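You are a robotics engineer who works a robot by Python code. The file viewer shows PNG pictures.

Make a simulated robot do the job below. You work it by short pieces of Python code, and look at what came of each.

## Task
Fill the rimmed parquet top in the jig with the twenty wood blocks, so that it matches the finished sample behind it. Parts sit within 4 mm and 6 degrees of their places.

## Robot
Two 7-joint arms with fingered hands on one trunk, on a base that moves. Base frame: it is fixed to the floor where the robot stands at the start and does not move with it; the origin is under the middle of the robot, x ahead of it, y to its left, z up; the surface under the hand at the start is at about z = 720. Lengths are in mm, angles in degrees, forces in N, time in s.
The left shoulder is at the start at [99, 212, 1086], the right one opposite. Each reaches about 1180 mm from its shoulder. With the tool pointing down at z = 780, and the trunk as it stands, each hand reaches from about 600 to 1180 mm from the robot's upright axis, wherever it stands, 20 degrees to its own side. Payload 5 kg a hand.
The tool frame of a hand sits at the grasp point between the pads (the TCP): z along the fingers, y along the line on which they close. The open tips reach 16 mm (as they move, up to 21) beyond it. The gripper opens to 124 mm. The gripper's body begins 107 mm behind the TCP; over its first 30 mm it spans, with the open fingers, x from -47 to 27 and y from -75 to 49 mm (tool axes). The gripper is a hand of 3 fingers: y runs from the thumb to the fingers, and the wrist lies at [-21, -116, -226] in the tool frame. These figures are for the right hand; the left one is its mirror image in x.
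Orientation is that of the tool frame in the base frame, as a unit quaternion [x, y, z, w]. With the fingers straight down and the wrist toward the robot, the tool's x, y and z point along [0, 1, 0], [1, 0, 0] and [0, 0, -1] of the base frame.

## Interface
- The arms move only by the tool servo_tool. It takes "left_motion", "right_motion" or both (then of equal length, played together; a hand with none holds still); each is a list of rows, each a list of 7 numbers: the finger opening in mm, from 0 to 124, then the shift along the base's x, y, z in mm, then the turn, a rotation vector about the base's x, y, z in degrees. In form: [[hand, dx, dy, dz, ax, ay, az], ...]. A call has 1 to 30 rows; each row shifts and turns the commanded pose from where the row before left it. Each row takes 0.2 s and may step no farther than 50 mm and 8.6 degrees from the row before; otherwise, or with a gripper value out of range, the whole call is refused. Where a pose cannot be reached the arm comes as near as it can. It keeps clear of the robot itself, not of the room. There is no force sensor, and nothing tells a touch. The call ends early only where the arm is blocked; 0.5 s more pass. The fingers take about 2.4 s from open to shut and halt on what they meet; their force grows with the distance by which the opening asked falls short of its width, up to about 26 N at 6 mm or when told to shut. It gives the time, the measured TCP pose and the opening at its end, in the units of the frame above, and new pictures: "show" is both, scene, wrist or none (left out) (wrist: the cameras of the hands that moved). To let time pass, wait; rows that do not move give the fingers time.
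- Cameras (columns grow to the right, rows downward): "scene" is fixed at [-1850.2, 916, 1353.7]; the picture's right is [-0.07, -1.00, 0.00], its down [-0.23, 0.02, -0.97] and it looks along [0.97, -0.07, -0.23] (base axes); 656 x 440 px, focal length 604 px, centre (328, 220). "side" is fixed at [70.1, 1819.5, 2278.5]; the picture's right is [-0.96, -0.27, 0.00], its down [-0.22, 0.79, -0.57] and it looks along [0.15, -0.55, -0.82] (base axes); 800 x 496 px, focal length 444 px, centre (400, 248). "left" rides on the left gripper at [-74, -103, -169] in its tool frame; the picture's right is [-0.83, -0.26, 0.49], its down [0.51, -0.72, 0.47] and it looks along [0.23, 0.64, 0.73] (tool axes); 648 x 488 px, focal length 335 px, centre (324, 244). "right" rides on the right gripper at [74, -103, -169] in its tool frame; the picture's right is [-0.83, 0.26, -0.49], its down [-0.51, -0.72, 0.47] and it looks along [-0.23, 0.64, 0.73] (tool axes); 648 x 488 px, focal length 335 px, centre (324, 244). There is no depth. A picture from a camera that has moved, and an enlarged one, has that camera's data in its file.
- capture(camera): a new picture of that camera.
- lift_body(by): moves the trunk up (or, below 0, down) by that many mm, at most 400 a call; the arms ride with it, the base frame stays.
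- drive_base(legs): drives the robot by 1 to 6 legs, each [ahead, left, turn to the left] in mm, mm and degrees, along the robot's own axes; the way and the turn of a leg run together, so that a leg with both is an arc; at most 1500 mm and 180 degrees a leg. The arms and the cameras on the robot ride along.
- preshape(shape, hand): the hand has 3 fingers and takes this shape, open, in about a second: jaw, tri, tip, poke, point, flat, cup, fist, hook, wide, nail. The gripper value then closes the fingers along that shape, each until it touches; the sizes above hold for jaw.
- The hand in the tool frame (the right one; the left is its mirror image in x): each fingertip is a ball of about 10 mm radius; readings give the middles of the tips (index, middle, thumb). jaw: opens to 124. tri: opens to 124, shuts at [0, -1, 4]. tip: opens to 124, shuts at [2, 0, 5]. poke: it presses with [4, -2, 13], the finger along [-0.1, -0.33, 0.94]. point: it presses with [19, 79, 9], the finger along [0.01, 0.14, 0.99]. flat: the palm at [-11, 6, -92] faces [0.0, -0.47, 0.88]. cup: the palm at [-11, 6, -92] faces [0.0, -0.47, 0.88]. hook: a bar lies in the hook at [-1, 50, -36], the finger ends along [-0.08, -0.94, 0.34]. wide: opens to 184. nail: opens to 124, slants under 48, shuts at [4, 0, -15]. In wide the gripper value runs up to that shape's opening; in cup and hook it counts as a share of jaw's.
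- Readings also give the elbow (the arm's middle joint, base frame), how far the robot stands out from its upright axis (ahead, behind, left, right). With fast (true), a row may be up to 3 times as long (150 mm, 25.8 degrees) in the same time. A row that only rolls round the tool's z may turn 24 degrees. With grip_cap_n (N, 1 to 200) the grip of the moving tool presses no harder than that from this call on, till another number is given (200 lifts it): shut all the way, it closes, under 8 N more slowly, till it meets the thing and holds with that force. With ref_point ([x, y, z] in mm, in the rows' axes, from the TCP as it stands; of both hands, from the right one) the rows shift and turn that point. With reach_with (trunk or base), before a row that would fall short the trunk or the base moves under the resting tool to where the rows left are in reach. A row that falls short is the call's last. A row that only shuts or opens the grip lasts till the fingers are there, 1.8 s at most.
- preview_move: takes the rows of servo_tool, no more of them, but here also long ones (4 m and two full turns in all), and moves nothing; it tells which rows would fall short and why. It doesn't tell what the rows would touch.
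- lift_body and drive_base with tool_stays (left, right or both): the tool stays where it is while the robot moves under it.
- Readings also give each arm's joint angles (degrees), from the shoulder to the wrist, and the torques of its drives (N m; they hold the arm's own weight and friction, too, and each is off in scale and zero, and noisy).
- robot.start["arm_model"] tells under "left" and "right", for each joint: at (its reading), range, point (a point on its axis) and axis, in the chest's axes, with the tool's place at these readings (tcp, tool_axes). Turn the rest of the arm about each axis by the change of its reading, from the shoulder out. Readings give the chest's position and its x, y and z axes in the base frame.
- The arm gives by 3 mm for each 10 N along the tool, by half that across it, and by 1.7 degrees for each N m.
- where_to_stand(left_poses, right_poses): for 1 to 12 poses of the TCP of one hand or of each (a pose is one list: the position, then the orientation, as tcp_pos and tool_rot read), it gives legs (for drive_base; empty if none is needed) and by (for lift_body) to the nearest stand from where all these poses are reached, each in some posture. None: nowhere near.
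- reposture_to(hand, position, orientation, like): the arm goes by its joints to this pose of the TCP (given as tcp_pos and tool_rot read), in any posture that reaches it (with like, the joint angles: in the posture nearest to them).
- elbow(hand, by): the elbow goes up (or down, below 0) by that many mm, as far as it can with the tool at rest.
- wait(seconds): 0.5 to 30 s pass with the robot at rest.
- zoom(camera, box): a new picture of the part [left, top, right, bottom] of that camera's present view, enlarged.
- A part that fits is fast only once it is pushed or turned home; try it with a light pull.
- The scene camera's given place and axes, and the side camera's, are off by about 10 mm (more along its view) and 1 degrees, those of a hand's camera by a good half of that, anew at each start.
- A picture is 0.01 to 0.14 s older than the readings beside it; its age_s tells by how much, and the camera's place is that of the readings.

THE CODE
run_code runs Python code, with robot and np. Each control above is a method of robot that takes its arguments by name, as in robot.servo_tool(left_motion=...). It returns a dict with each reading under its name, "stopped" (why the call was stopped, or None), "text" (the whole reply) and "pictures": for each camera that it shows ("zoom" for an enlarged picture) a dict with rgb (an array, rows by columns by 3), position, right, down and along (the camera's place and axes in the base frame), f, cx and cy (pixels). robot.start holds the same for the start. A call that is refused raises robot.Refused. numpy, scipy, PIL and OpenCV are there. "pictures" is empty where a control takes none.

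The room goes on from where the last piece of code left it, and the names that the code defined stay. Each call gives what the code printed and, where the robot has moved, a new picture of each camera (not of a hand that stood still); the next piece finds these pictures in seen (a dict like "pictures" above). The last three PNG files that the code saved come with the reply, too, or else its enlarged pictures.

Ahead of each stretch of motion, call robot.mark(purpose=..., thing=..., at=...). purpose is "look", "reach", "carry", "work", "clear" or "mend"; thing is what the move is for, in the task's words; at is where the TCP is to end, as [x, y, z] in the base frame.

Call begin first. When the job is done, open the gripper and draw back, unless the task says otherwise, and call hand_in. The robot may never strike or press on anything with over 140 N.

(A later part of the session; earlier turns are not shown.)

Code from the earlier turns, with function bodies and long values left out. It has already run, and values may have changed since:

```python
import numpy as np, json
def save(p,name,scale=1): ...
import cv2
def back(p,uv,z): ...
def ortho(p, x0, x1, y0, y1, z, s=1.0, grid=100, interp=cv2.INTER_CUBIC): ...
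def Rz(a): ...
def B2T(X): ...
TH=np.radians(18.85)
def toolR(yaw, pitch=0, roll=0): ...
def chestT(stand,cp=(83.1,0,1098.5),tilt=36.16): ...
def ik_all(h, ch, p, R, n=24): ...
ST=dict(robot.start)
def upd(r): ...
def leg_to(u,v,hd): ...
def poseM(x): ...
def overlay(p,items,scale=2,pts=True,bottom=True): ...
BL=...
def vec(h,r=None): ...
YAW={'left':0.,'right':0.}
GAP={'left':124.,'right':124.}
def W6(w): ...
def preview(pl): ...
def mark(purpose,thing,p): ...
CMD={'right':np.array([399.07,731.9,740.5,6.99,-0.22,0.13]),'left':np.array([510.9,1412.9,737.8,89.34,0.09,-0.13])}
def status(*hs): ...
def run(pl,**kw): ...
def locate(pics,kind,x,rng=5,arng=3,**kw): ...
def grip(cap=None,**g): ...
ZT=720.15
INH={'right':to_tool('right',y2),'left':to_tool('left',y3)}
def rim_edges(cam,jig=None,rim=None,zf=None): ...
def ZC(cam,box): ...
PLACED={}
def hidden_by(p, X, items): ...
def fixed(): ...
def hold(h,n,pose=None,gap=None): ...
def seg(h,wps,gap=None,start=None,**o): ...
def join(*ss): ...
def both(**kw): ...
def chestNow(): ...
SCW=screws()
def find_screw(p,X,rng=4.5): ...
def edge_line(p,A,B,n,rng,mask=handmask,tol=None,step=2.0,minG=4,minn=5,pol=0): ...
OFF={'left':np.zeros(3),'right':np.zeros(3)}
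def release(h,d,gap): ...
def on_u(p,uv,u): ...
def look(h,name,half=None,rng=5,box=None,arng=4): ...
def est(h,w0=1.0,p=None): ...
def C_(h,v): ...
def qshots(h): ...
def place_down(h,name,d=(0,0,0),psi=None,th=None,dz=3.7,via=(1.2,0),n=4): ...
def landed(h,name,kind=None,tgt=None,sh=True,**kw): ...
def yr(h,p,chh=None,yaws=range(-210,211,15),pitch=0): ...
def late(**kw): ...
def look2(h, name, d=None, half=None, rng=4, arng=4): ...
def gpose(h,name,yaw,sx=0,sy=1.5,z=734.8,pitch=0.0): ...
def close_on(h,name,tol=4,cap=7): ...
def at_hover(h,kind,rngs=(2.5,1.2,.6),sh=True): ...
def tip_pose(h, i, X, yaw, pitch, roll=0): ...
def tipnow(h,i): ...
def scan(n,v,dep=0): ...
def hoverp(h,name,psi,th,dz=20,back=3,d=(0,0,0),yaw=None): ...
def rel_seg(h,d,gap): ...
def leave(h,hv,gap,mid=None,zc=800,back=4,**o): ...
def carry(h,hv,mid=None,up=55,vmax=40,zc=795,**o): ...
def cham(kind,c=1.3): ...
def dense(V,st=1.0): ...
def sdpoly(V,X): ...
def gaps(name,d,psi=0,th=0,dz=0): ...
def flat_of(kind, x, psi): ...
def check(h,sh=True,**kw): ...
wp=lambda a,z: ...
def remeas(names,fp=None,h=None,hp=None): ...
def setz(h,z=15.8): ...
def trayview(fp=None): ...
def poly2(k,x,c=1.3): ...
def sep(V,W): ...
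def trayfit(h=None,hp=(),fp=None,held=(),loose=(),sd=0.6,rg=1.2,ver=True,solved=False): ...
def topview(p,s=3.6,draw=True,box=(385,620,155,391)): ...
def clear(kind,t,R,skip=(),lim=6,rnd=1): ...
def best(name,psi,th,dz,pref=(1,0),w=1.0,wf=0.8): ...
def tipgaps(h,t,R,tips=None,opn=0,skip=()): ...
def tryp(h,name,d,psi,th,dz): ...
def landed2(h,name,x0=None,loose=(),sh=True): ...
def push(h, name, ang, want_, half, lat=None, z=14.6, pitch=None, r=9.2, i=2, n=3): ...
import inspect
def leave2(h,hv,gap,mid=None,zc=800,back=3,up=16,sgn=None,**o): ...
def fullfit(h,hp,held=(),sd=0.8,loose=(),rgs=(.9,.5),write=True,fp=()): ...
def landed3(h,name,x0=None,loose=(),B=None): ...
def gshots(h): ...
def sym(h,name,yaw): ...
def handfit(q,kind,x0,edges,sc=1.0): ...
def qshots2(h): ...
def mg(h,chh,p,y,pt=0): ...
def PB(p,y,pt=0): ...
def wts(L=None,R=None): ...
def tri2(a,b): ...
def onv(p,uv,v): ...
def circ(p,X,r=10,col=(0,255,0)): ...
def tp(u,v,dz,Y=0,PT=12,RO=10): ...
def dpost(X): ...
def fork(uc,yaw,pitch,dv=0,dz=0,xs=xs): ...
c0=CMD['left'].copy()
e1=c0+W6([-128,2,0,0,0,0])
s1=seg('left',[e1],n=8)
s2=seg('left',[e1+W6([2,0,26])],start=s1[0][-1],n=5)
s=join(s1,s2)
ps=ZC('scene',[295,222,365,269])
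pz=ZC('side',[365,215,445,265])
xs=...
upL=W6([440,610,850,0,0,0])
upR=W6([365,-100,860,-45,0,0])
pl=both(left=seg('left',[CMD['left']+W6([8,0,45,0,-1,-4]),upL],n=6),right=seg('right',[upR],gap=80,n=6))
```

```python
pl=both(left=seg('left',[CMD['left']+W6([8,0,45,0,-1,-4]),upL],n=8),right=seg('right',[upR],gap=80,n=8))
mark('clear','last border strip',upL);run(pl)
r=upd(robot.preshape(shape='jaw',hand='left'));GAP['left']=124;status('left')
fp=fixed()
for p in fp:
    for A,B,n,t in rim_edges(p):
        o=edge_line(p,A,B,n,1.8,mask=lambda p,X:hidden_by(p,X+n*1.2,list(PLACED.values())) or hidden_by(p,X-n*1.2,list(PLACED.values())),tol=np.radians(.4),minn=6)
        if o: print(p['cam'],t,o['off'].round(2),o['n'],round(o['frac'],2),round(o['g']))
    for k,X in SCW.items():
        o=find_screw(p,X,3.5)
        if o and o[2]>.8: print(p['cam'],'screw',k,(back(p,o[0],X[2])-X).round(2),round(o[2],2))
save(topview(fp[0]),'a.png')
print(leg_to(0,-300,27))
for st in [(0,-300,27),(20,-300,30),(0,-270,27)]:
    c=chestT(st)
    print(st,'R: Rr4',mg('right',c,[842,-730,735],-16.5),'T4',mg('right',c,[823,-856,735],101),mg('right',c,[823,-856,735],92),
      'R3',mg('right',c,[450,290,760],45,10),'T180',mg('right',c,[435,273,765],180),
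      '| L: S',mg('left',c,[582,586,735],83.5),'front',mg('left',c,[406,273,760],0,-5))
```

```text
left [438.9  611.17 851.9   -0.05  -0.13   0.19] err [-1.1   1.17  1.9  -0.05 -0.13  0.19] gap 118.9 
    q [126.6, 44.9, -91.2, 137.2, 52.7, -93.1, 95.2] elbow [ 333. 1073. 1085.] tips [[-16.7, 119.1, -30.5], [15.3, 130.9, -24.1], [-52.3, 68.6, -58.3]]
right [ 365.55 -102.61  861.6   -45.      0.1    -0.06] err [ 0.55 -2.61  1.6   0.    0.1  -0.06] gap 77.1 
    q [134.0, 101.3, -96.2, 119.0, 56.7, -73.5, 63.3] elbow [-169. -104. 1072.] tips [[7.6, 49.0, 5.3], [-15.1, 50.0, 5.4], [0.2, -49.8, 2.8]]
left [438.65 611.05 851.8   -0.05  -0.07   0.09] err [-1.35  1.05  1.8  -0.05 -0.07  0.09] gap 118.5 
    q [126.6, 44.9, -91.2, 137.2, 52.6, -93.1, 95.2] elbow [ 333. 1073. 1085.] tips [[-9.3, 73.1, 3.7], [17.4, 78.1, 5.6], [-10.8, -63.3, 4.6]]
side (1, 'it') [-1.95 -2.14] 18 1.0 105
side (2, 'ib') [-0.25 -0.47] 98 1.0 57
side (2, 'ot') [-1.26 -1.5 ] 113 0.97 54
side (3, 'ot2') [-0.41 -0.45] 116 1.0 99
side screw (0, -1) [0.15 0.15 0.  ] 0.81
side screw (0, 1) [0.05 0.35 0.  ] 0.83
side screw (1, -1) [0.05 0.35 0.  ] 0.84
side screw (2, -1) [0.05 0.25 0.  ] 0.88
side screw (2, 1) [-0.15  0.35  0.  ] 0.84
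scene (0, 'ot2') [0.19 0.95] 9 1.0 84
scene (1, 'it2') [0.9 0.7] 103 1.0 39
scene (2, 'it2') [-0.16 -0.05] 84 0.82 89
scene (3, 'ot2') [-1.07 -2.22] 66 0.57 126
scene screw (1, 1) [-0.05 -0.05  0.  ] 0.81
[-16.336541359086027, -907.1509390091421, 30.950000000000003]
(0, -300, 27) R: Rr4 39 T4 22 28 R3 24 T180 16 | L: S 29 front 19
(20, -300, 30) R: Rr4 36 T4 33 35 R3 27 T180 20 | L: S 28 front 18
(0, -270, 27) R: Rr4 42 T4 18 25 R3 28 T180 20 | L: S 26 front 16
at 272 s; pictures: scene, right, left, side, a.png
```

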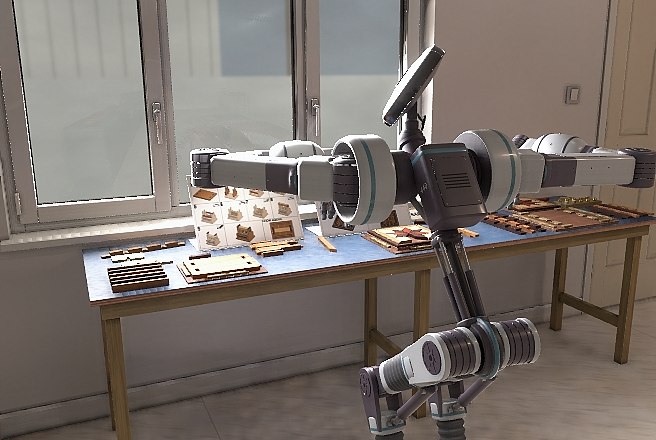

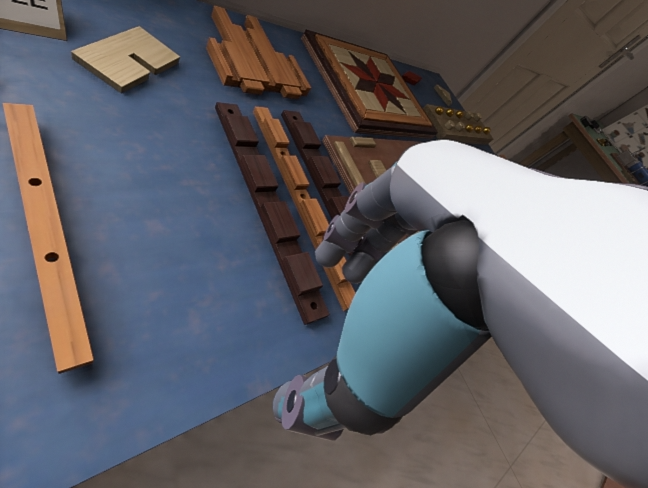

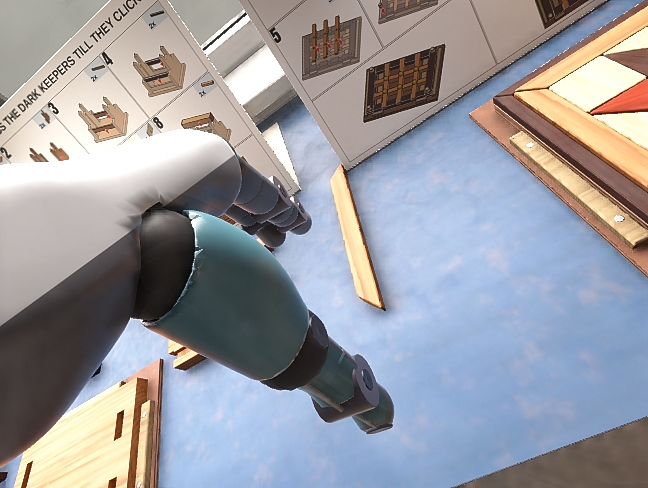

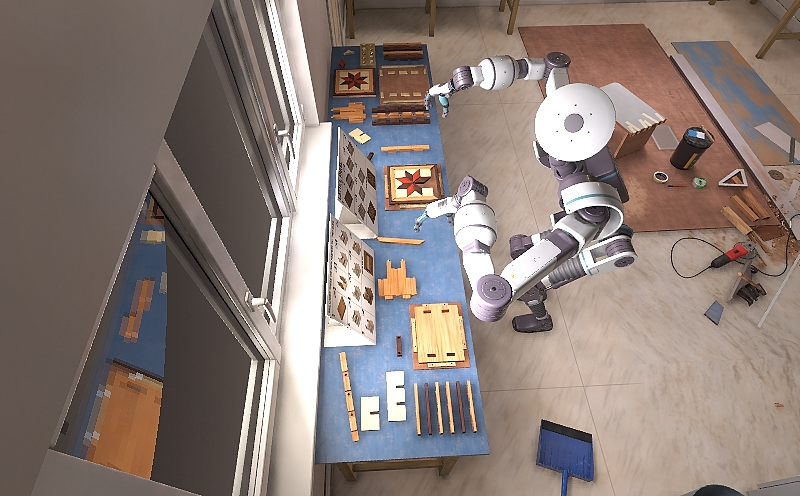

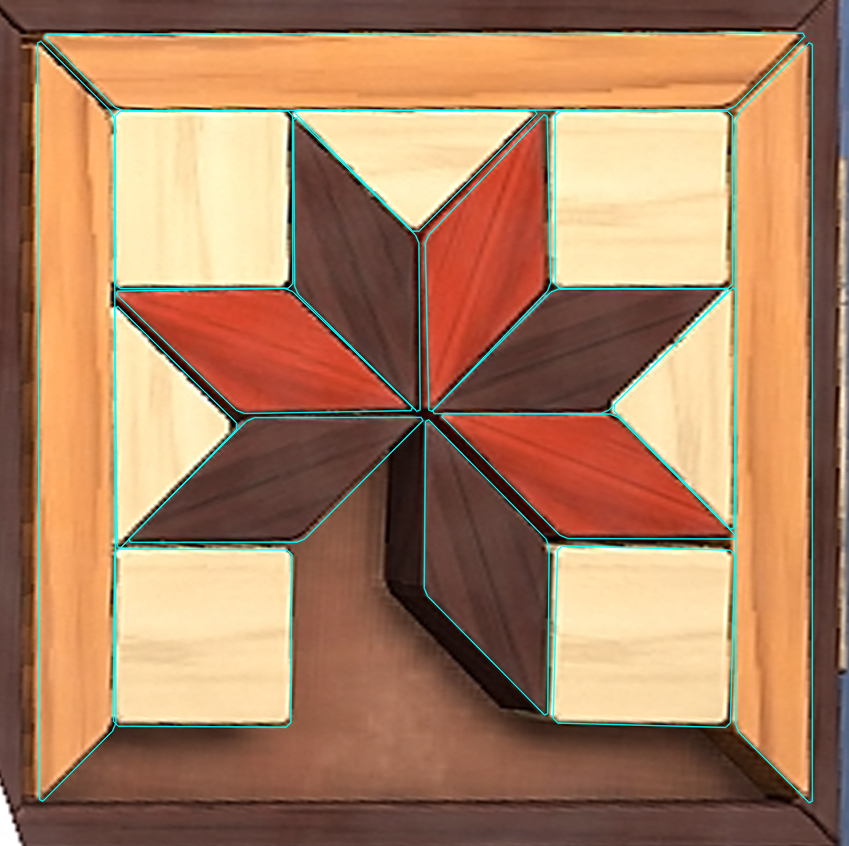

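```python
leg=leg_to(15,-300,30);print(leg)
def predict(st0,st1,p):
    r=Rz(-np.radians(st0[2]))[:2,:2]@(np.array(p[:2])-st0[:2]);return (Rz(np.radians(st1[2]))[:2,:2]@r+st1[:2]).round()
A_=np.array([-163,581,-4.]);B_=np.array([15,-300,30.]);print(predict(A_,B_,upL),predict(A_,B_,upR))
mark('reach','red rhombus block',[*predict(A_,B_,upR),860])
r=upd(robot.drive_base(legs=[leg]));print(ST['robot x, y, heading'],B2T([*ST['robot x, y, heading'][:2],0]).round(),ST['robot x, y, heading'][2]-np.degrees(TH))
YAW['left']+=34;YAW['right']+=34
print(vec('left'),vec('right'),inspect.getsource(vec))
```

```text
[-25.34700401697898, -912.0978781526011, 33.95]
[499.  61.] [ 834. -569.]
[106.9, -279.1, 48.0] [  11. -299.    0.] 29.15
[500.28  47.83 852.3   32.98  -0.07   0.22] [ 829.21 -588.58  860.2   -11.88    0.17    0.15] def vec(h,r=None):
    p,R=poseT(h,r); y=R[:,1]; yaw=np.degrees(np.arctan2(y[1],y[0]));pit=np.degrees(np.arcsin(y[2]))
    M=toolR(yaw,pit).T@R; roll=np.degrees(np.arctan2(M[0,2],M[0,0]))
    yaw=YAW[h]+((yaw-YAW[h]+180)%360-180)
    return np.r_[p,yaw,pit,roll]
at 280 s; pictures: scene, right, left, side
```

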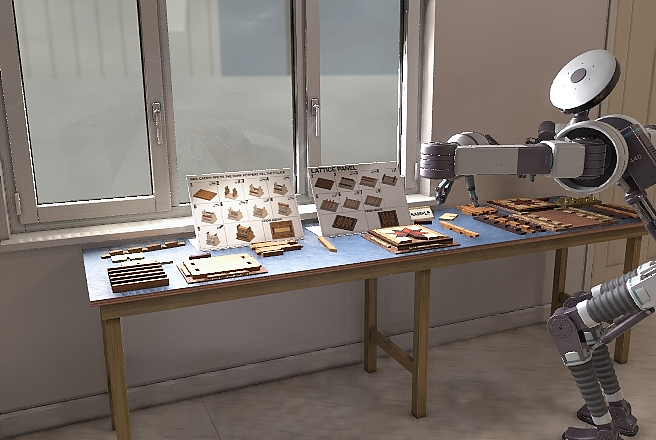

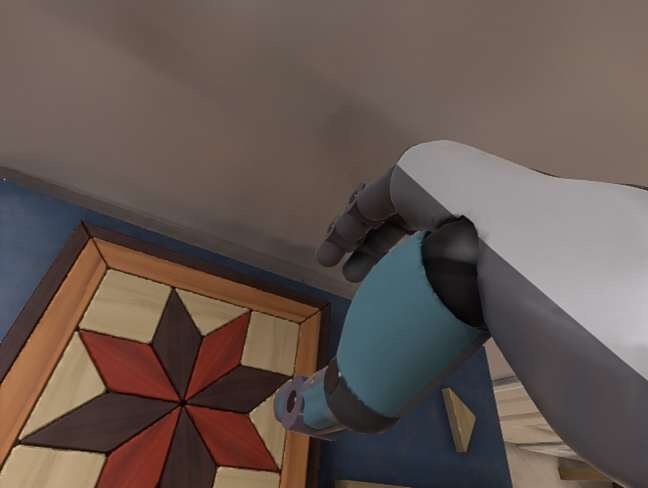

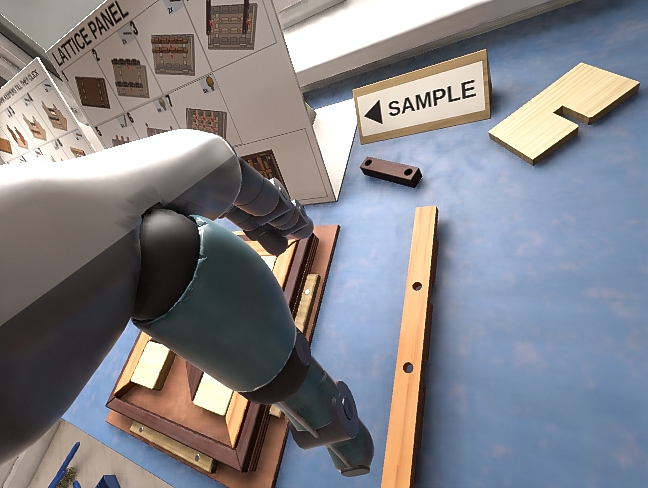

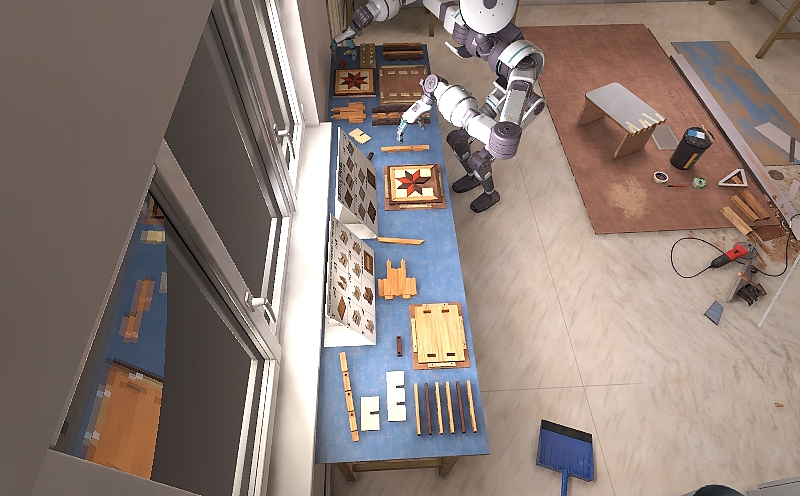

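```python
OFF['right']=np.array([.5,-1.8,.5]);OFF['left']=np.array([-1.,.6,1.])
for h in ('left','right'):
    v=vec(h);CMD[h]=np.r_[v[:3]-OFF[h],v[3],0,0];YAW[h]=v[3]
status()
pr=ZC('right',[0,130,648,488]);pt=ZC('right',[400,340,600,488]);pz=ZC('side',[325,40,385,78])
xt=locate([pt],'T',[*BL['T4'][1][:3],ZT],rng=10,arng=8,ver=True)
save(np.hstack([overlay(pt,[('T',xt,(255,255,0))],1.),overlay(pz,[('T',BL['T4'][1],(255,255,0)),('R',BL['Rr4'][1],(255,255,0))],1.,pts=False)[:488]]),'a.png')
pf=ZC('right',[0,0,648,488]);im=ortho(pf,650,1000,-950,-400,ZT,2,50);save(np.clip((im/255.)**.6*280,0,255).astype(np.uint8),'b.png')
```

```text
left [500.28  47.83 852.3   32.98  -0.07   0.22] err [-1.    0.6   1.    0.   -0.07  0.22] gap 118.4 
    q [126.6, 44.9, -91.2, 137.2, 52.6, -93.2, 95.2] elbow [ 161.  380. 1086.] tips [[-9.2, 71.0, 3.9], [16.5, 72.3, 4.4], [0.5, -73.2, 2.1]]
right [ 829.21 -588.58  860.2   -11.88    0.17    0.15] err [ 0.5  -1.8   0.5   0.    0.17  0.15] gap 77.1 
    q [134.0, 101.3, -96.3, 119.0, 56.8, -73.5, 63.3] elbow [ 384. -884. 1073.] tips [[7.6, 49.0, 5.3], [-15.1, 50.0, 5.4], [0.2, -49.8, 2.8]]
T [ 824.41 -855.68  101.14  719.64    0.      0.  ] [(0, 30, 30, 0.11), (1, 20, 20, 0.1), (2, 20, 20, 0.08)]
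at 280 s; pictures: a.png, b.png
```

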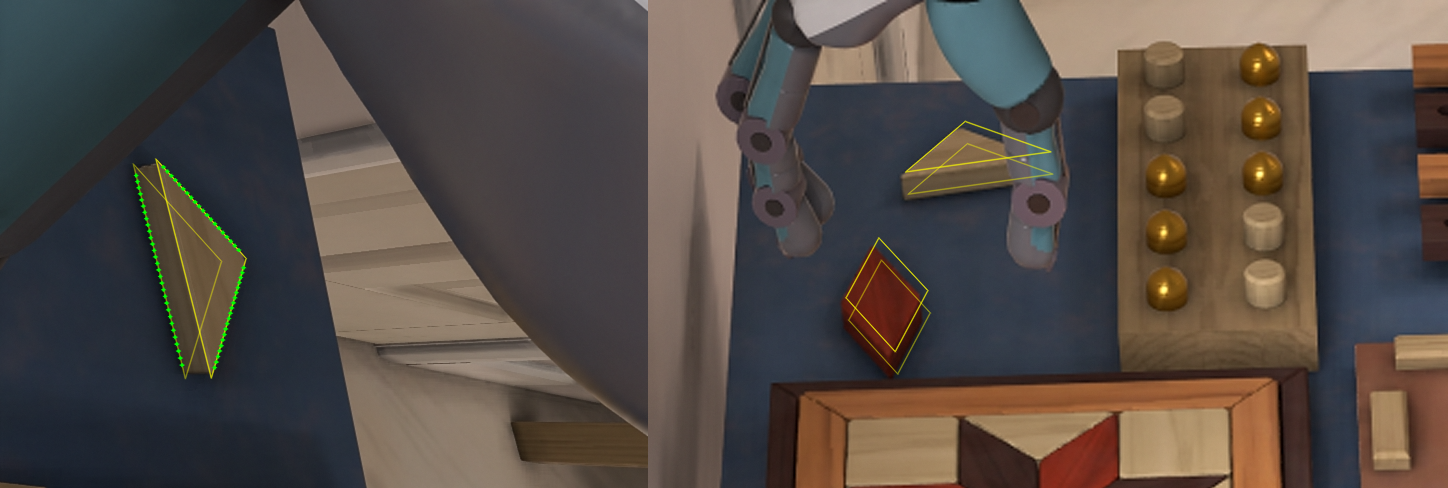

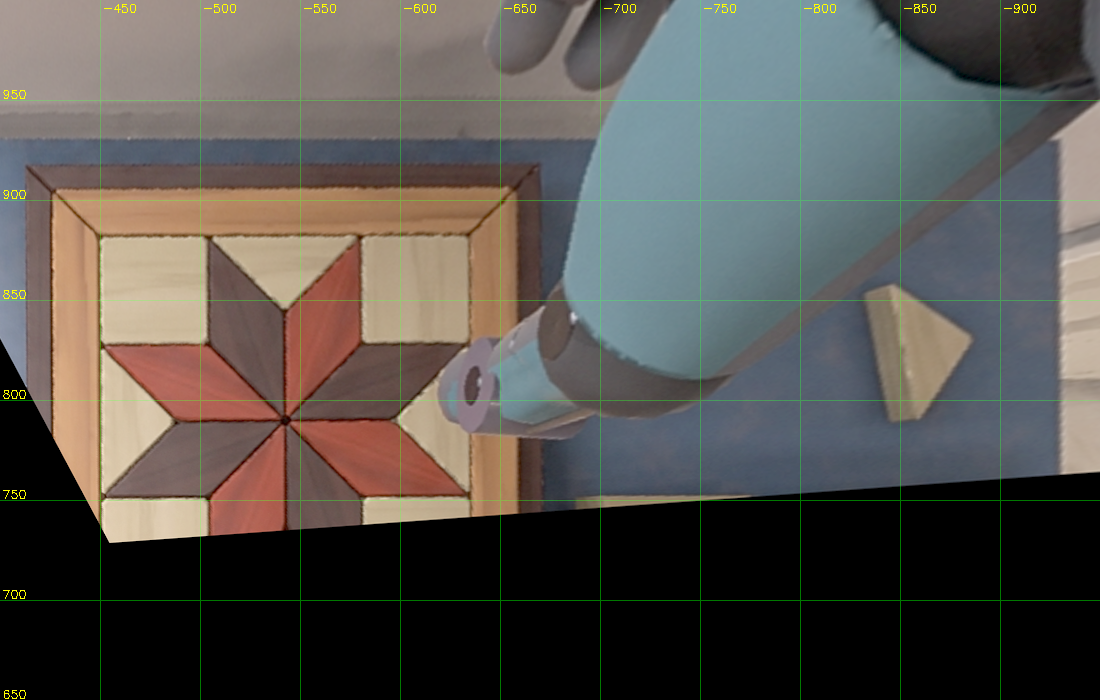

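```python
BL['T4']=('T',xt.copy())
xr=locate([pz],'R',[*BL['Rr4'][1][:3],ZT],rng=8,arng=5,ver=True);xt2=locate([pz],'T',xt,rng=6,arng=3,ver=True,mask=lambda p,X:X[0]<812);print('side-hand',(xt2-xt)[:3])
t,R=CMD['right'][:3]+OFF['right'],toolR(*CMD['right'][3:])
for nm,uv,z in (('idx tip',(150,235),855),('idx DIP',(127,207),877),('idx PIP',(112,142),905),('idx PIP out',(89,142),905),('mid PIP',(90,97),910),('mid PIP out',(67,95),910),('thumb tip',(383,245),857),('thumb IP',(390,203),885)):
    X=back(pz,np.array(uv,float),z);print(nm,X.round(),(R.T@(X-t)).round())
pw=ZC('side',[300,0,400,62]);save(pw,'a.png')
pr=ZC('left',[0,0,648,488]);save(ZC('scene',[420,120,656,278]),'b.png')
```

```text
R [ 862.78 -730.36  -83.86  719.64    0.      0.  ] [(0, 20, 20, -0.04), (1, 20, 20, -0.05), (2, 20, 20, -0.05), (3, 20, 20, -0.04)]
T [ 826.31 -851.81  101.26  719.64    0.      0.  ] [(0, 18, 20, -0.03), (1, 9, 9, -0.05), (2, 20, 20, -0.02)]
side-hand [1.9  3.87 0.13]
idx tip [ 881. -585.  855.] [15. 50.  5.]
idx DIP [ 888. -570.  877.] [ 30.  54. -17.]
idx PIP [ 891. -572.  905.] [ 29.  57. -45.]
idx PIP out [ 900. -573.  905.] [ 30.  66. -45.]
mid PIP [ 900. -598.  910.] [  6.  71. -50.]
mid PIP out [ 910. -600.  910.] [  6.  81. -50.]
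thumb tip [ 782. -569.  857.] [  9. -50.   3.]
thumb IP [ 777. -555.  885.] [ 22. -58. -25.]
at 280 s; pictures: a.png, b.png
```

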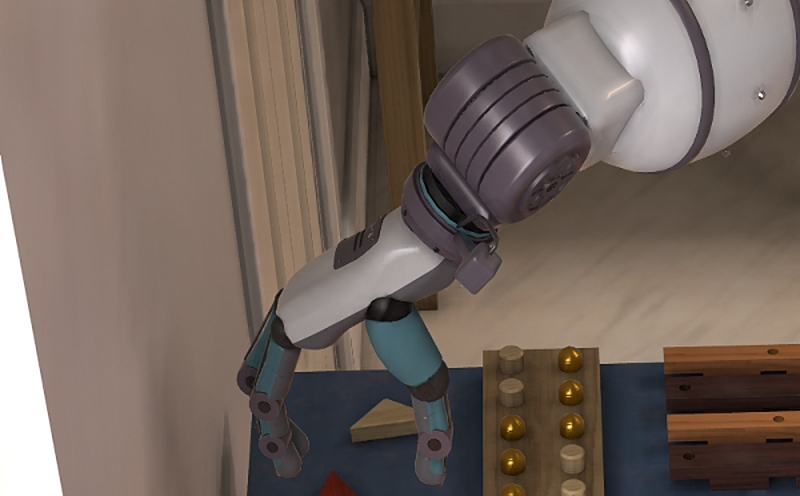

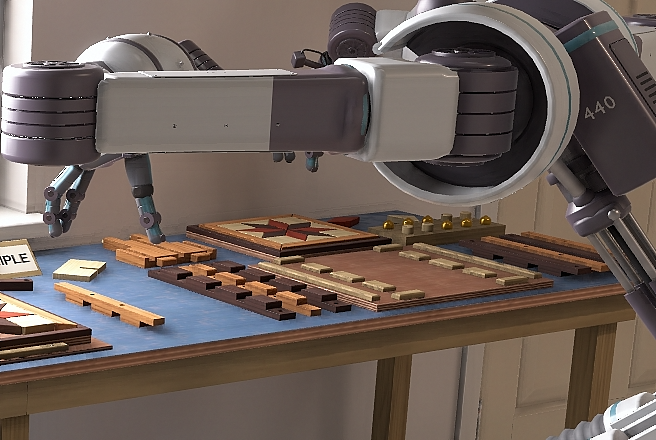

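```python
BL['Rr4']=('R',np.array([860.9,-734.2,-84,ZT,0,0]))
g=gpose('right','Rr4',-16.5,-4.3,-4.5);hv=g+W6([-4,1,34])
gl=gpose('left','S2',BL['S2'][1][2]+180,-3.5,1.0);hl=gl+W6([0,0,38]);print(g,gl)
sr=seg('right',[[838,-690,835,-15,0,0],hv],gap=54,n=8);sl=seg('left',[[520,330,835,58,0,0],[572,545,800,79,0,0],hl],gap=31)
pl=both(left=sl,right=sr);preview(pl);print(sl[0].round(0));print(sr[0].round(0))
```

```text
[ 854.86 -735.24  734.3   -16.5     0.      0.  ] [588.25 589.97 734.    82.51   0.     0.  ]
15 rows: every row is in reach
left fingertips at the last pose, as now bent (base frame): [[360.0, 819.0, 769.0], [335.0, 815.0, 768.0], [380.0, 676.0, 771.0]]
right fingertips at the last pose, as now bent (base frame): [[1092.0, -412.0, 764.0], [1094.0, -435.0, 764.0], [993.0, -424.0, 766.0]]
[[501.  47. 851.  33.   0.   0.]
 [502.  62. 850.  34.   0.   0.]
 [504.  93. 849.  37.   0.   0.]
 [507. 136. 846.  41.   0.   0.]
 [511. 179. 843.  45.   0.   0.]
 [515. 222. 840.  49.   0.   0.]
 [519. 265. 837.  52.   0.   0.]
 [524. 308. 833.  56.   0.   0.]
 [530. 350. 829.  60.   0.   0.]
 [537. 393. 824.  64.   0.   0.]
 [545. 435. 818.  68.   0.   0.]
 [556. 476. 811.  72.   0.   0.]
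 [566. 517. 801.  76.   0.   0.]
 [577. 557. 789.  80.   0.   0.]
 [585. 579. 778.  82.   0.   0.]
 [588. 590. 772.  83.   0.   0.]]
[[ 829. -587.  860.  -12.    0.    0.]
 [ 830. -597.  857.  -12.    0.    0.]
 [ 832. -617.  852.  -13.    0.    0.]
 [ 835. -646.  841.  -14.    0.    0.]
 [ 838. -673.  828.  -15.    0.    0.]
 [ 842. -697.  811.  -15.    0.    0.]
 [ 847. -718.  790.  -16.    0.    0.]
 [ 849. -729.  776.  -16.    0.    0.]
 [ 851. -734.  768.  -16.    0.    0.]]
at 280 s; pictures: scene, side
```

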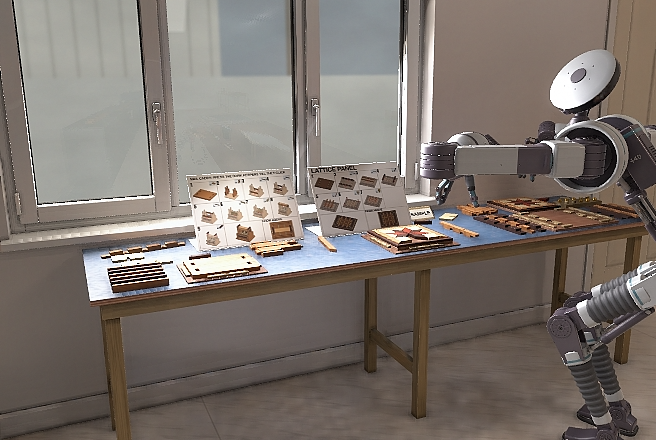

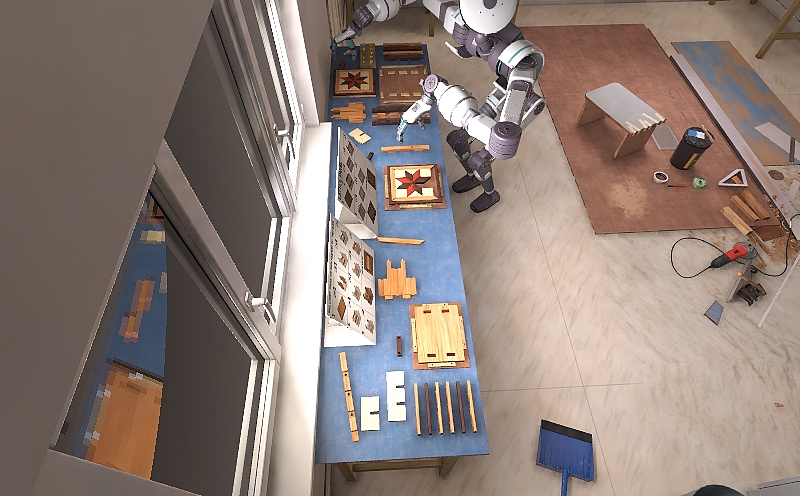

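```python
mark('reach','red rhombus block',g);run(pl);print(est('right',.5),est('left',.5));x=look('right','Rr4');save(look.im,'a.png');save(ZC('side',[325,35,375,75]),'b.png')
```

```text
left [587.92 589.57 773.6   82.17  -0.2    0.36] err [-0.34 -0.4   1.6  -0.34 -0.2   0.36] gap 30.1 
    q [121.2, 49.7, -92.1, 72.0, 51.9, -76.2, 82.1] elbow [ 122.  390. 1049.] tips [[-7.5, 25.3, 4.5], [14.9, 24.5, 4.6], [-0.1, -27.4, 4.1]]
right [ 850.9  -736.73  769.3   -16.58    0.24   -0.09] err [ 0.04 -2.49  1.   -0.08  0.24 -0.09] gap 54.1 
    q [130.8, 107.6, -103.9, 106.5, 55.1, -57.0, 56.6] elbow [ 335. -902. 1065.] tips [[7.4, 36.1, 4.7], [-14.8, 35.9, 4.9], [0.6, -37.7, 4.4]]
[ 0.34 -2.05  0.41] [-1.51  0.01  0.75]
R [ 861.19 -733.74  -84.01  719.64    0.      0.  ] [(0, 17, 17, 0.02), (1, 20, 20, 0.02), (2, 20, 20, 0.0), (3, 19, 19, 0.02)]
   moved [ 0.29  0.46 -0.01]
at 284 s; pictures: scene, right, left, side, a.png, b.png
```

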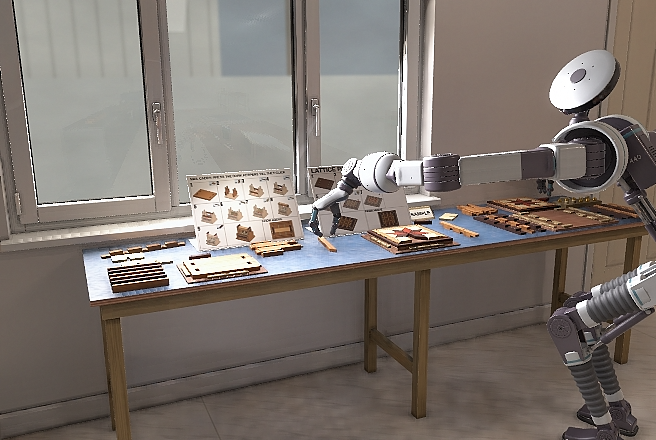

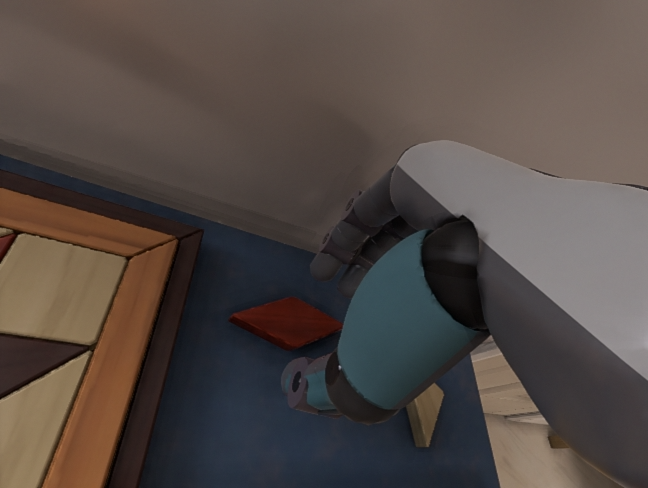

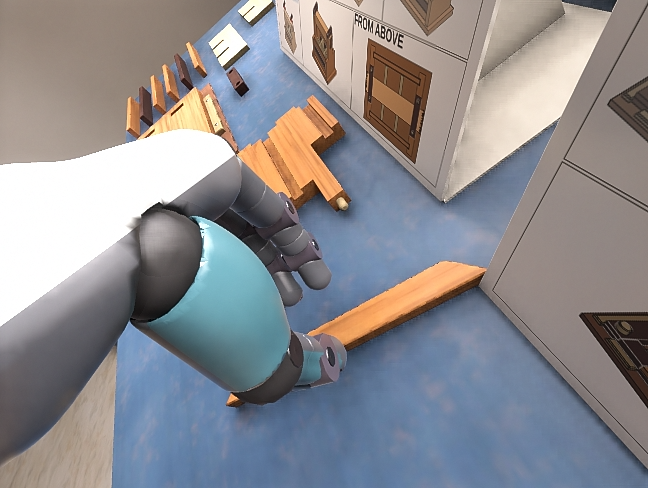

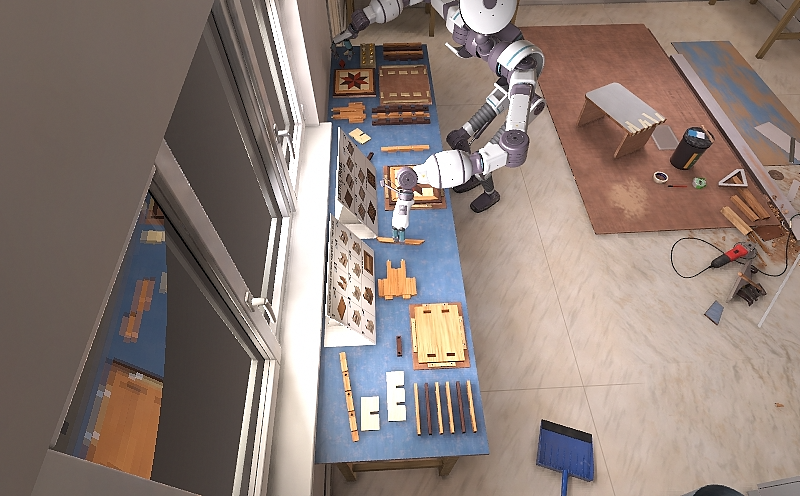

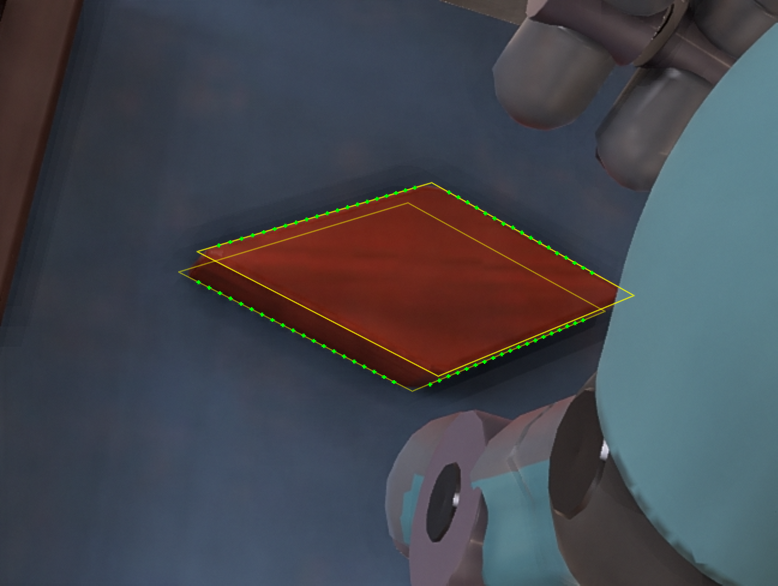

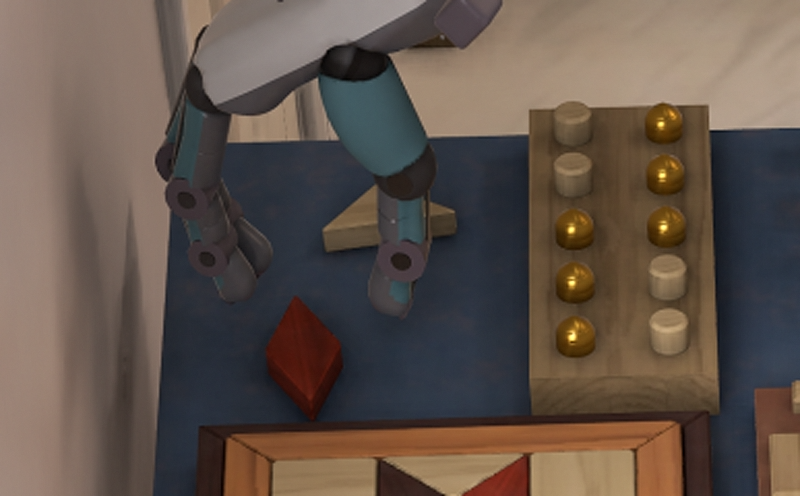

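```python
g=gpose('right','Rr4',BL['Rr4'][1][2]+67.5,-4.0,-4.3);g[2]=733.9
mark('reach','red rhombus block',g);run({'right':seg('right',[g+W6([0,0,12]),g],n=4)});print(est('right',.5));print(CMD['right'][:3]+OFF['right'])
if CMD['right'][2]+OFF['right'][2]<735.8:
    x=look('right','Rr4',rng=3);grip(cap=7,right=0);BL['Rr4']=('R',x+np.r_[toolR(g[3])[:2,1]*-4,0,0,0,0]);x=look('right','Rr4',rng=4,arng=6)
    t,R=CMD['right'][:3]+OFF['right'],toolR(*CMD['right'][3:]);tp_,Rp=poseM(x);INH['right']=(R.T@(tp_-t),R.T@Rp);print('in hand',INH['right'][0].round(2))
else: look('right','Rr4')
save(look.im,'a.png')
```

```text
right [ 855.81 -736.61  736.1   -16.58    0.16   -0.  ] err [ 0.22 -2.31  2.2  -0.07  0.16 -0.  ] gap 54.2 
    q [128.7, 106.1, -106.7, 105.0, 53.0, -53.0, 59.8] elbow [ 342. -899. 1067.] tips [[7.4, 36.1, 4.7], [-14.8, 35.9, 4.9], [0.6, -37.7, 4.4]]
[ 0.06 -1.74  1.6 ]
[ 855.64 -736.04  735.5 ]
R [ 861.72 -734.25  -83.83  719.64    0.      0.  ] [(0, 5, 5, 0.08), (1, 20, 20, 0.02), (2, 20, 20, 0.01), (3, 8, 8, 0.12)]
   moved [ 0.53 -0.52  0.18]
right [ 854.36 -735.59  735.6   -16.42   -0.08   -0.08] err [-1.23 -1.28  1.7   0.09 -0.08 -0.08] gap 27.3 
    q [128.7, 106.1, -106.6, 105.0, 53.2, -53.1, 59.6] elbow [ 342. -899. 1067.] tips [[8.2, 23.2, 4.2], [-15.4, 20.4, 5.3], [0.2, -28.5, 3.4]]
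R [ 856.2  -731.95  -91.76  719.64    0.      0.  ] [(1, 10, 13, 0.05), (2, 8, 15, -0.05)]
   moved [-1.68  1.17 -7.93]
in hand [ 4.08 -0.63 15.86]
at 287 s; pictures: scene, right, side, a.png
```

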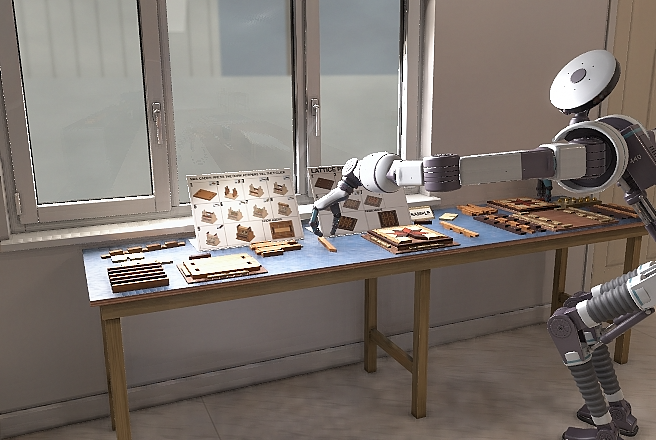

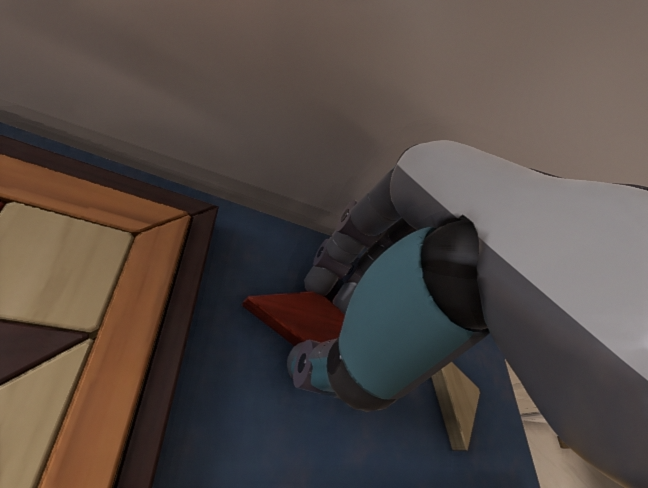

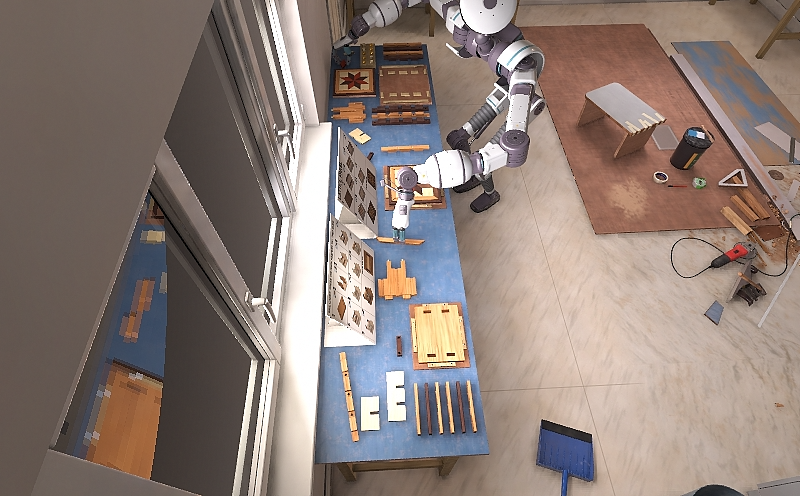

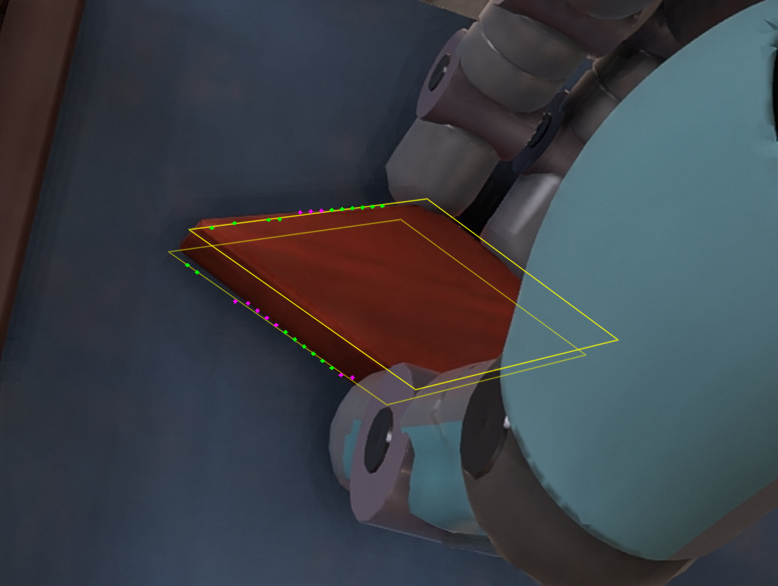

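```python
x=look('right','Rr4',rng=4,arng=8);im=look.im
t,R=CMD['right'][:3]+OFF['right'],toolR(*CMD['right'][3:]);tp_,Rp=poseM(x);INH['right']=(R.T@(tp_-t),R.T@Rp);print('in hand',INH['right'][0].round(2))
V=(np.c_[poly2('R',x,1.3),np.full(8,ZT)]-t)@R;T_=np.array(ST['right_fingertips'])
import matplotlib
pic=np.full((586,586,3),255,np.uint8);f_=lambda P:(np.array([293-P[0]*5,293-P[1]*5])*16).astype(np.int32)
cv2.polylines(pic,[np.array([f_(v) for v in V])],True,(200,0,0),1,cv2.LINE_AA,4)
for q in T_: cv2.circle(pic,tuple(int(a) for a in f_(q)),50*16,(0,0,200),1,cv2.LINE_AA,4)
print([round(float(sdpoly(V[::-1,:2] if sdpoly(V[:,:2],np.array([[100.,100.]]))[0]<0 else V[:,:2],q[None,:2])[0]),1) for q in T_])
save(np.hstack([np.clip((im/255.)**.6*300,0,255).astype(np.uint8),pic]),'a.png');save(ZC('side',[330,48,358,72]),'b.png')
```

```text
R [ 855.67 -731.81  -94.59  719.64    0.      0.  ] [(0, 2, 2, -0.04), (1, 17, 17, 0.01), (2, 18, 18, -0.0)]
   moved [-0.52  0.14 -2.83]
in hand [ 4.06 -1.17 15.86]
Traceback (most recent call last):
  File "code203", line 4, in <module>
    import matplotlib
ModuleNotFoundError: No module named 'matplotlib'
at 287 s; pictures: 1160_zoom.png
```

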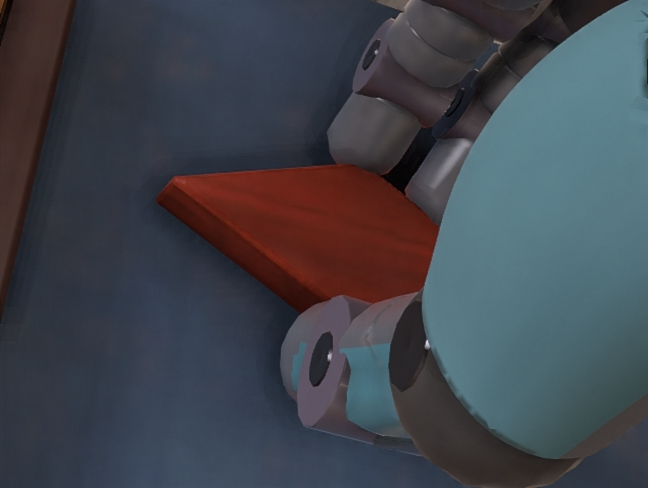

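```python
pic=np.full((586,586,3),255,np.uint8);f_=lambda P:(np.array([293-P[0]*5,293-P[1]*5])*16).astype(np.int32)
cv2.polylines(pic,[np.array([f_(v) for v in V])],True,(200,0,0),1,cv2.LINE_AA,4)
for q in T_: cv2.circle(pic,tuple(int(a) for a in f_(q)),50*16,(0,0,200),1,cv2.LINE_AA,4)
W=poly2('R',x,1.3);print([round(float(sdpoly(W,(t+R@q)[None,:2])[0]),1) for q in T_],T_)
save(np.hstack([np.clip((im/255.)**.6*300,0,255).astype(np.uint8),pic]),'a.png');save(ZC('side',[330,48,358,72]),'b.png')
```

```text
[6.5, 7.5, 9.3] [[  8.2  23.2   4.2]
 [-15.4  20.4   5.3]
 [  0.2 -28.5   3.4]]
at 287 s; pictures: a.png, b.png
```

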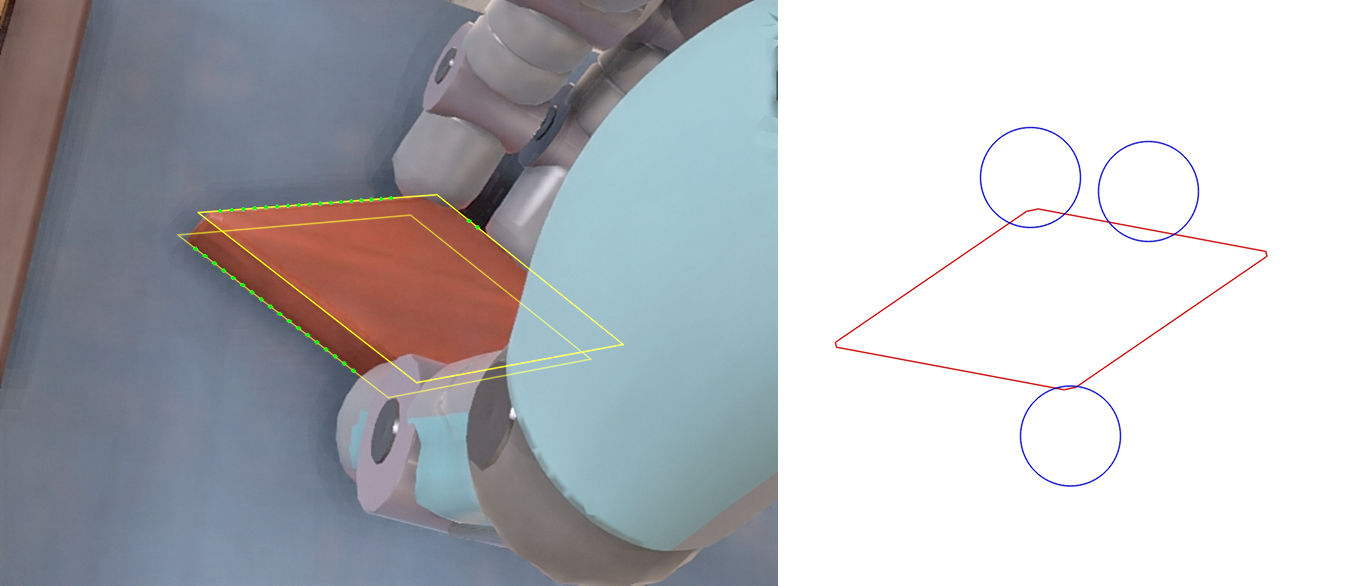

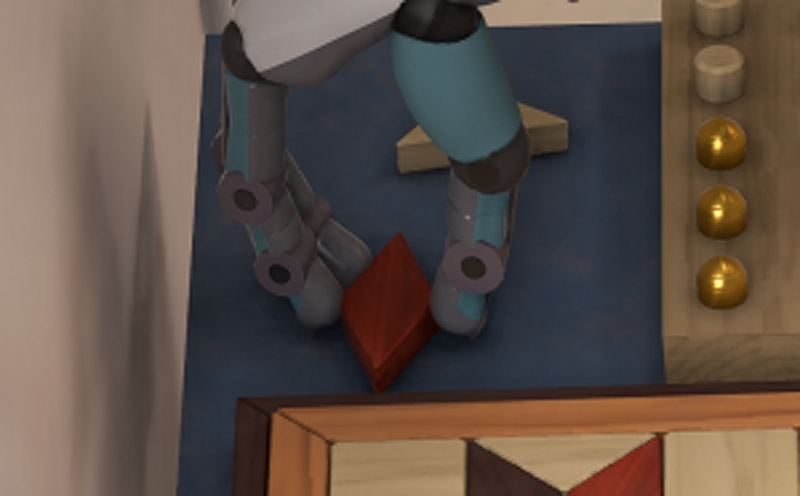

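```python
BL['Rr4']=('R',np.array([855.0,-731.6,-94.6,ZT,0,0]));OFF['right']=np.array([0,-1.8,1.0])
g=gpose('right','Rr4',-94.6+67.5,-3.9,1.2);g[2]=733.9
s=join(hold('right',2,gap=44),seg('right',[(CMD['right']+g)/2+W6([0,0,1.5]),g],gap=44,n=3));print(s[0].round(1))
mark('mend','red rhombus block',g);run({'right':s});print(est('right',1.5));x=look('right','Rr4',rng=4,arng=6)
t,R=CMD['right'][:3]+OFF['right'],toolR(*CMD['right'][3:]);print('rel',(R.T@(poseM(x)[0]-t)).round(2),x[2]+67.5-CMD['right'][3]);save(np.clip((look.im/255.)**.6*300,0,255).astype(np.uint8),'a.png')
```

```text
[[ 855.6 -734.3  733.9  -16.5    0.     0. ]
 [ 855.6 -734.3  733.9  -16.5    0.     0. ]
 [ 855.6 -734.3  733.9  -16.5    0.     0. ]
 [ 855.2 -734.2  734.6  -19.5    0.     0. ]
 [ 854.6 -733.9  734.5  -24.6    0.     0. ]
 [ 854.3 -733.8  733.9  -27.1    0.     0. ]]
right [ 854.83 -736.07  736.8   -26.96   -0.03    0.49] err [ 0.54 -2.25  2.9   0.14 -0.03  0.49] gap 42.7 
    q [128.4, 104.6, -106.5, 106.0, 49.4, -60.0, 72.5] elbow [ 354. -894. 1069.] tips [[8.5, 31.1, 5.6], [-16.2, 31.9, 5.3], [0.3, -32.6, 4.0]]
[ 0.28 -1.44  1.86]
R [ 857.02 -732.19  -94.84  719.64    0.      0.  ] [(0, 6, 6, 0.03), (1, 20, 20, 0.02), (2, 19, 19, 0.01), (3, 5, 5, 0.18)]
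   moved [ 2.02 -0.59 -0.24]
rel [ 3.85  0.78 16.12] -0.2395978750457317
at 289 s; pictures: scene, right, side, a.png
```

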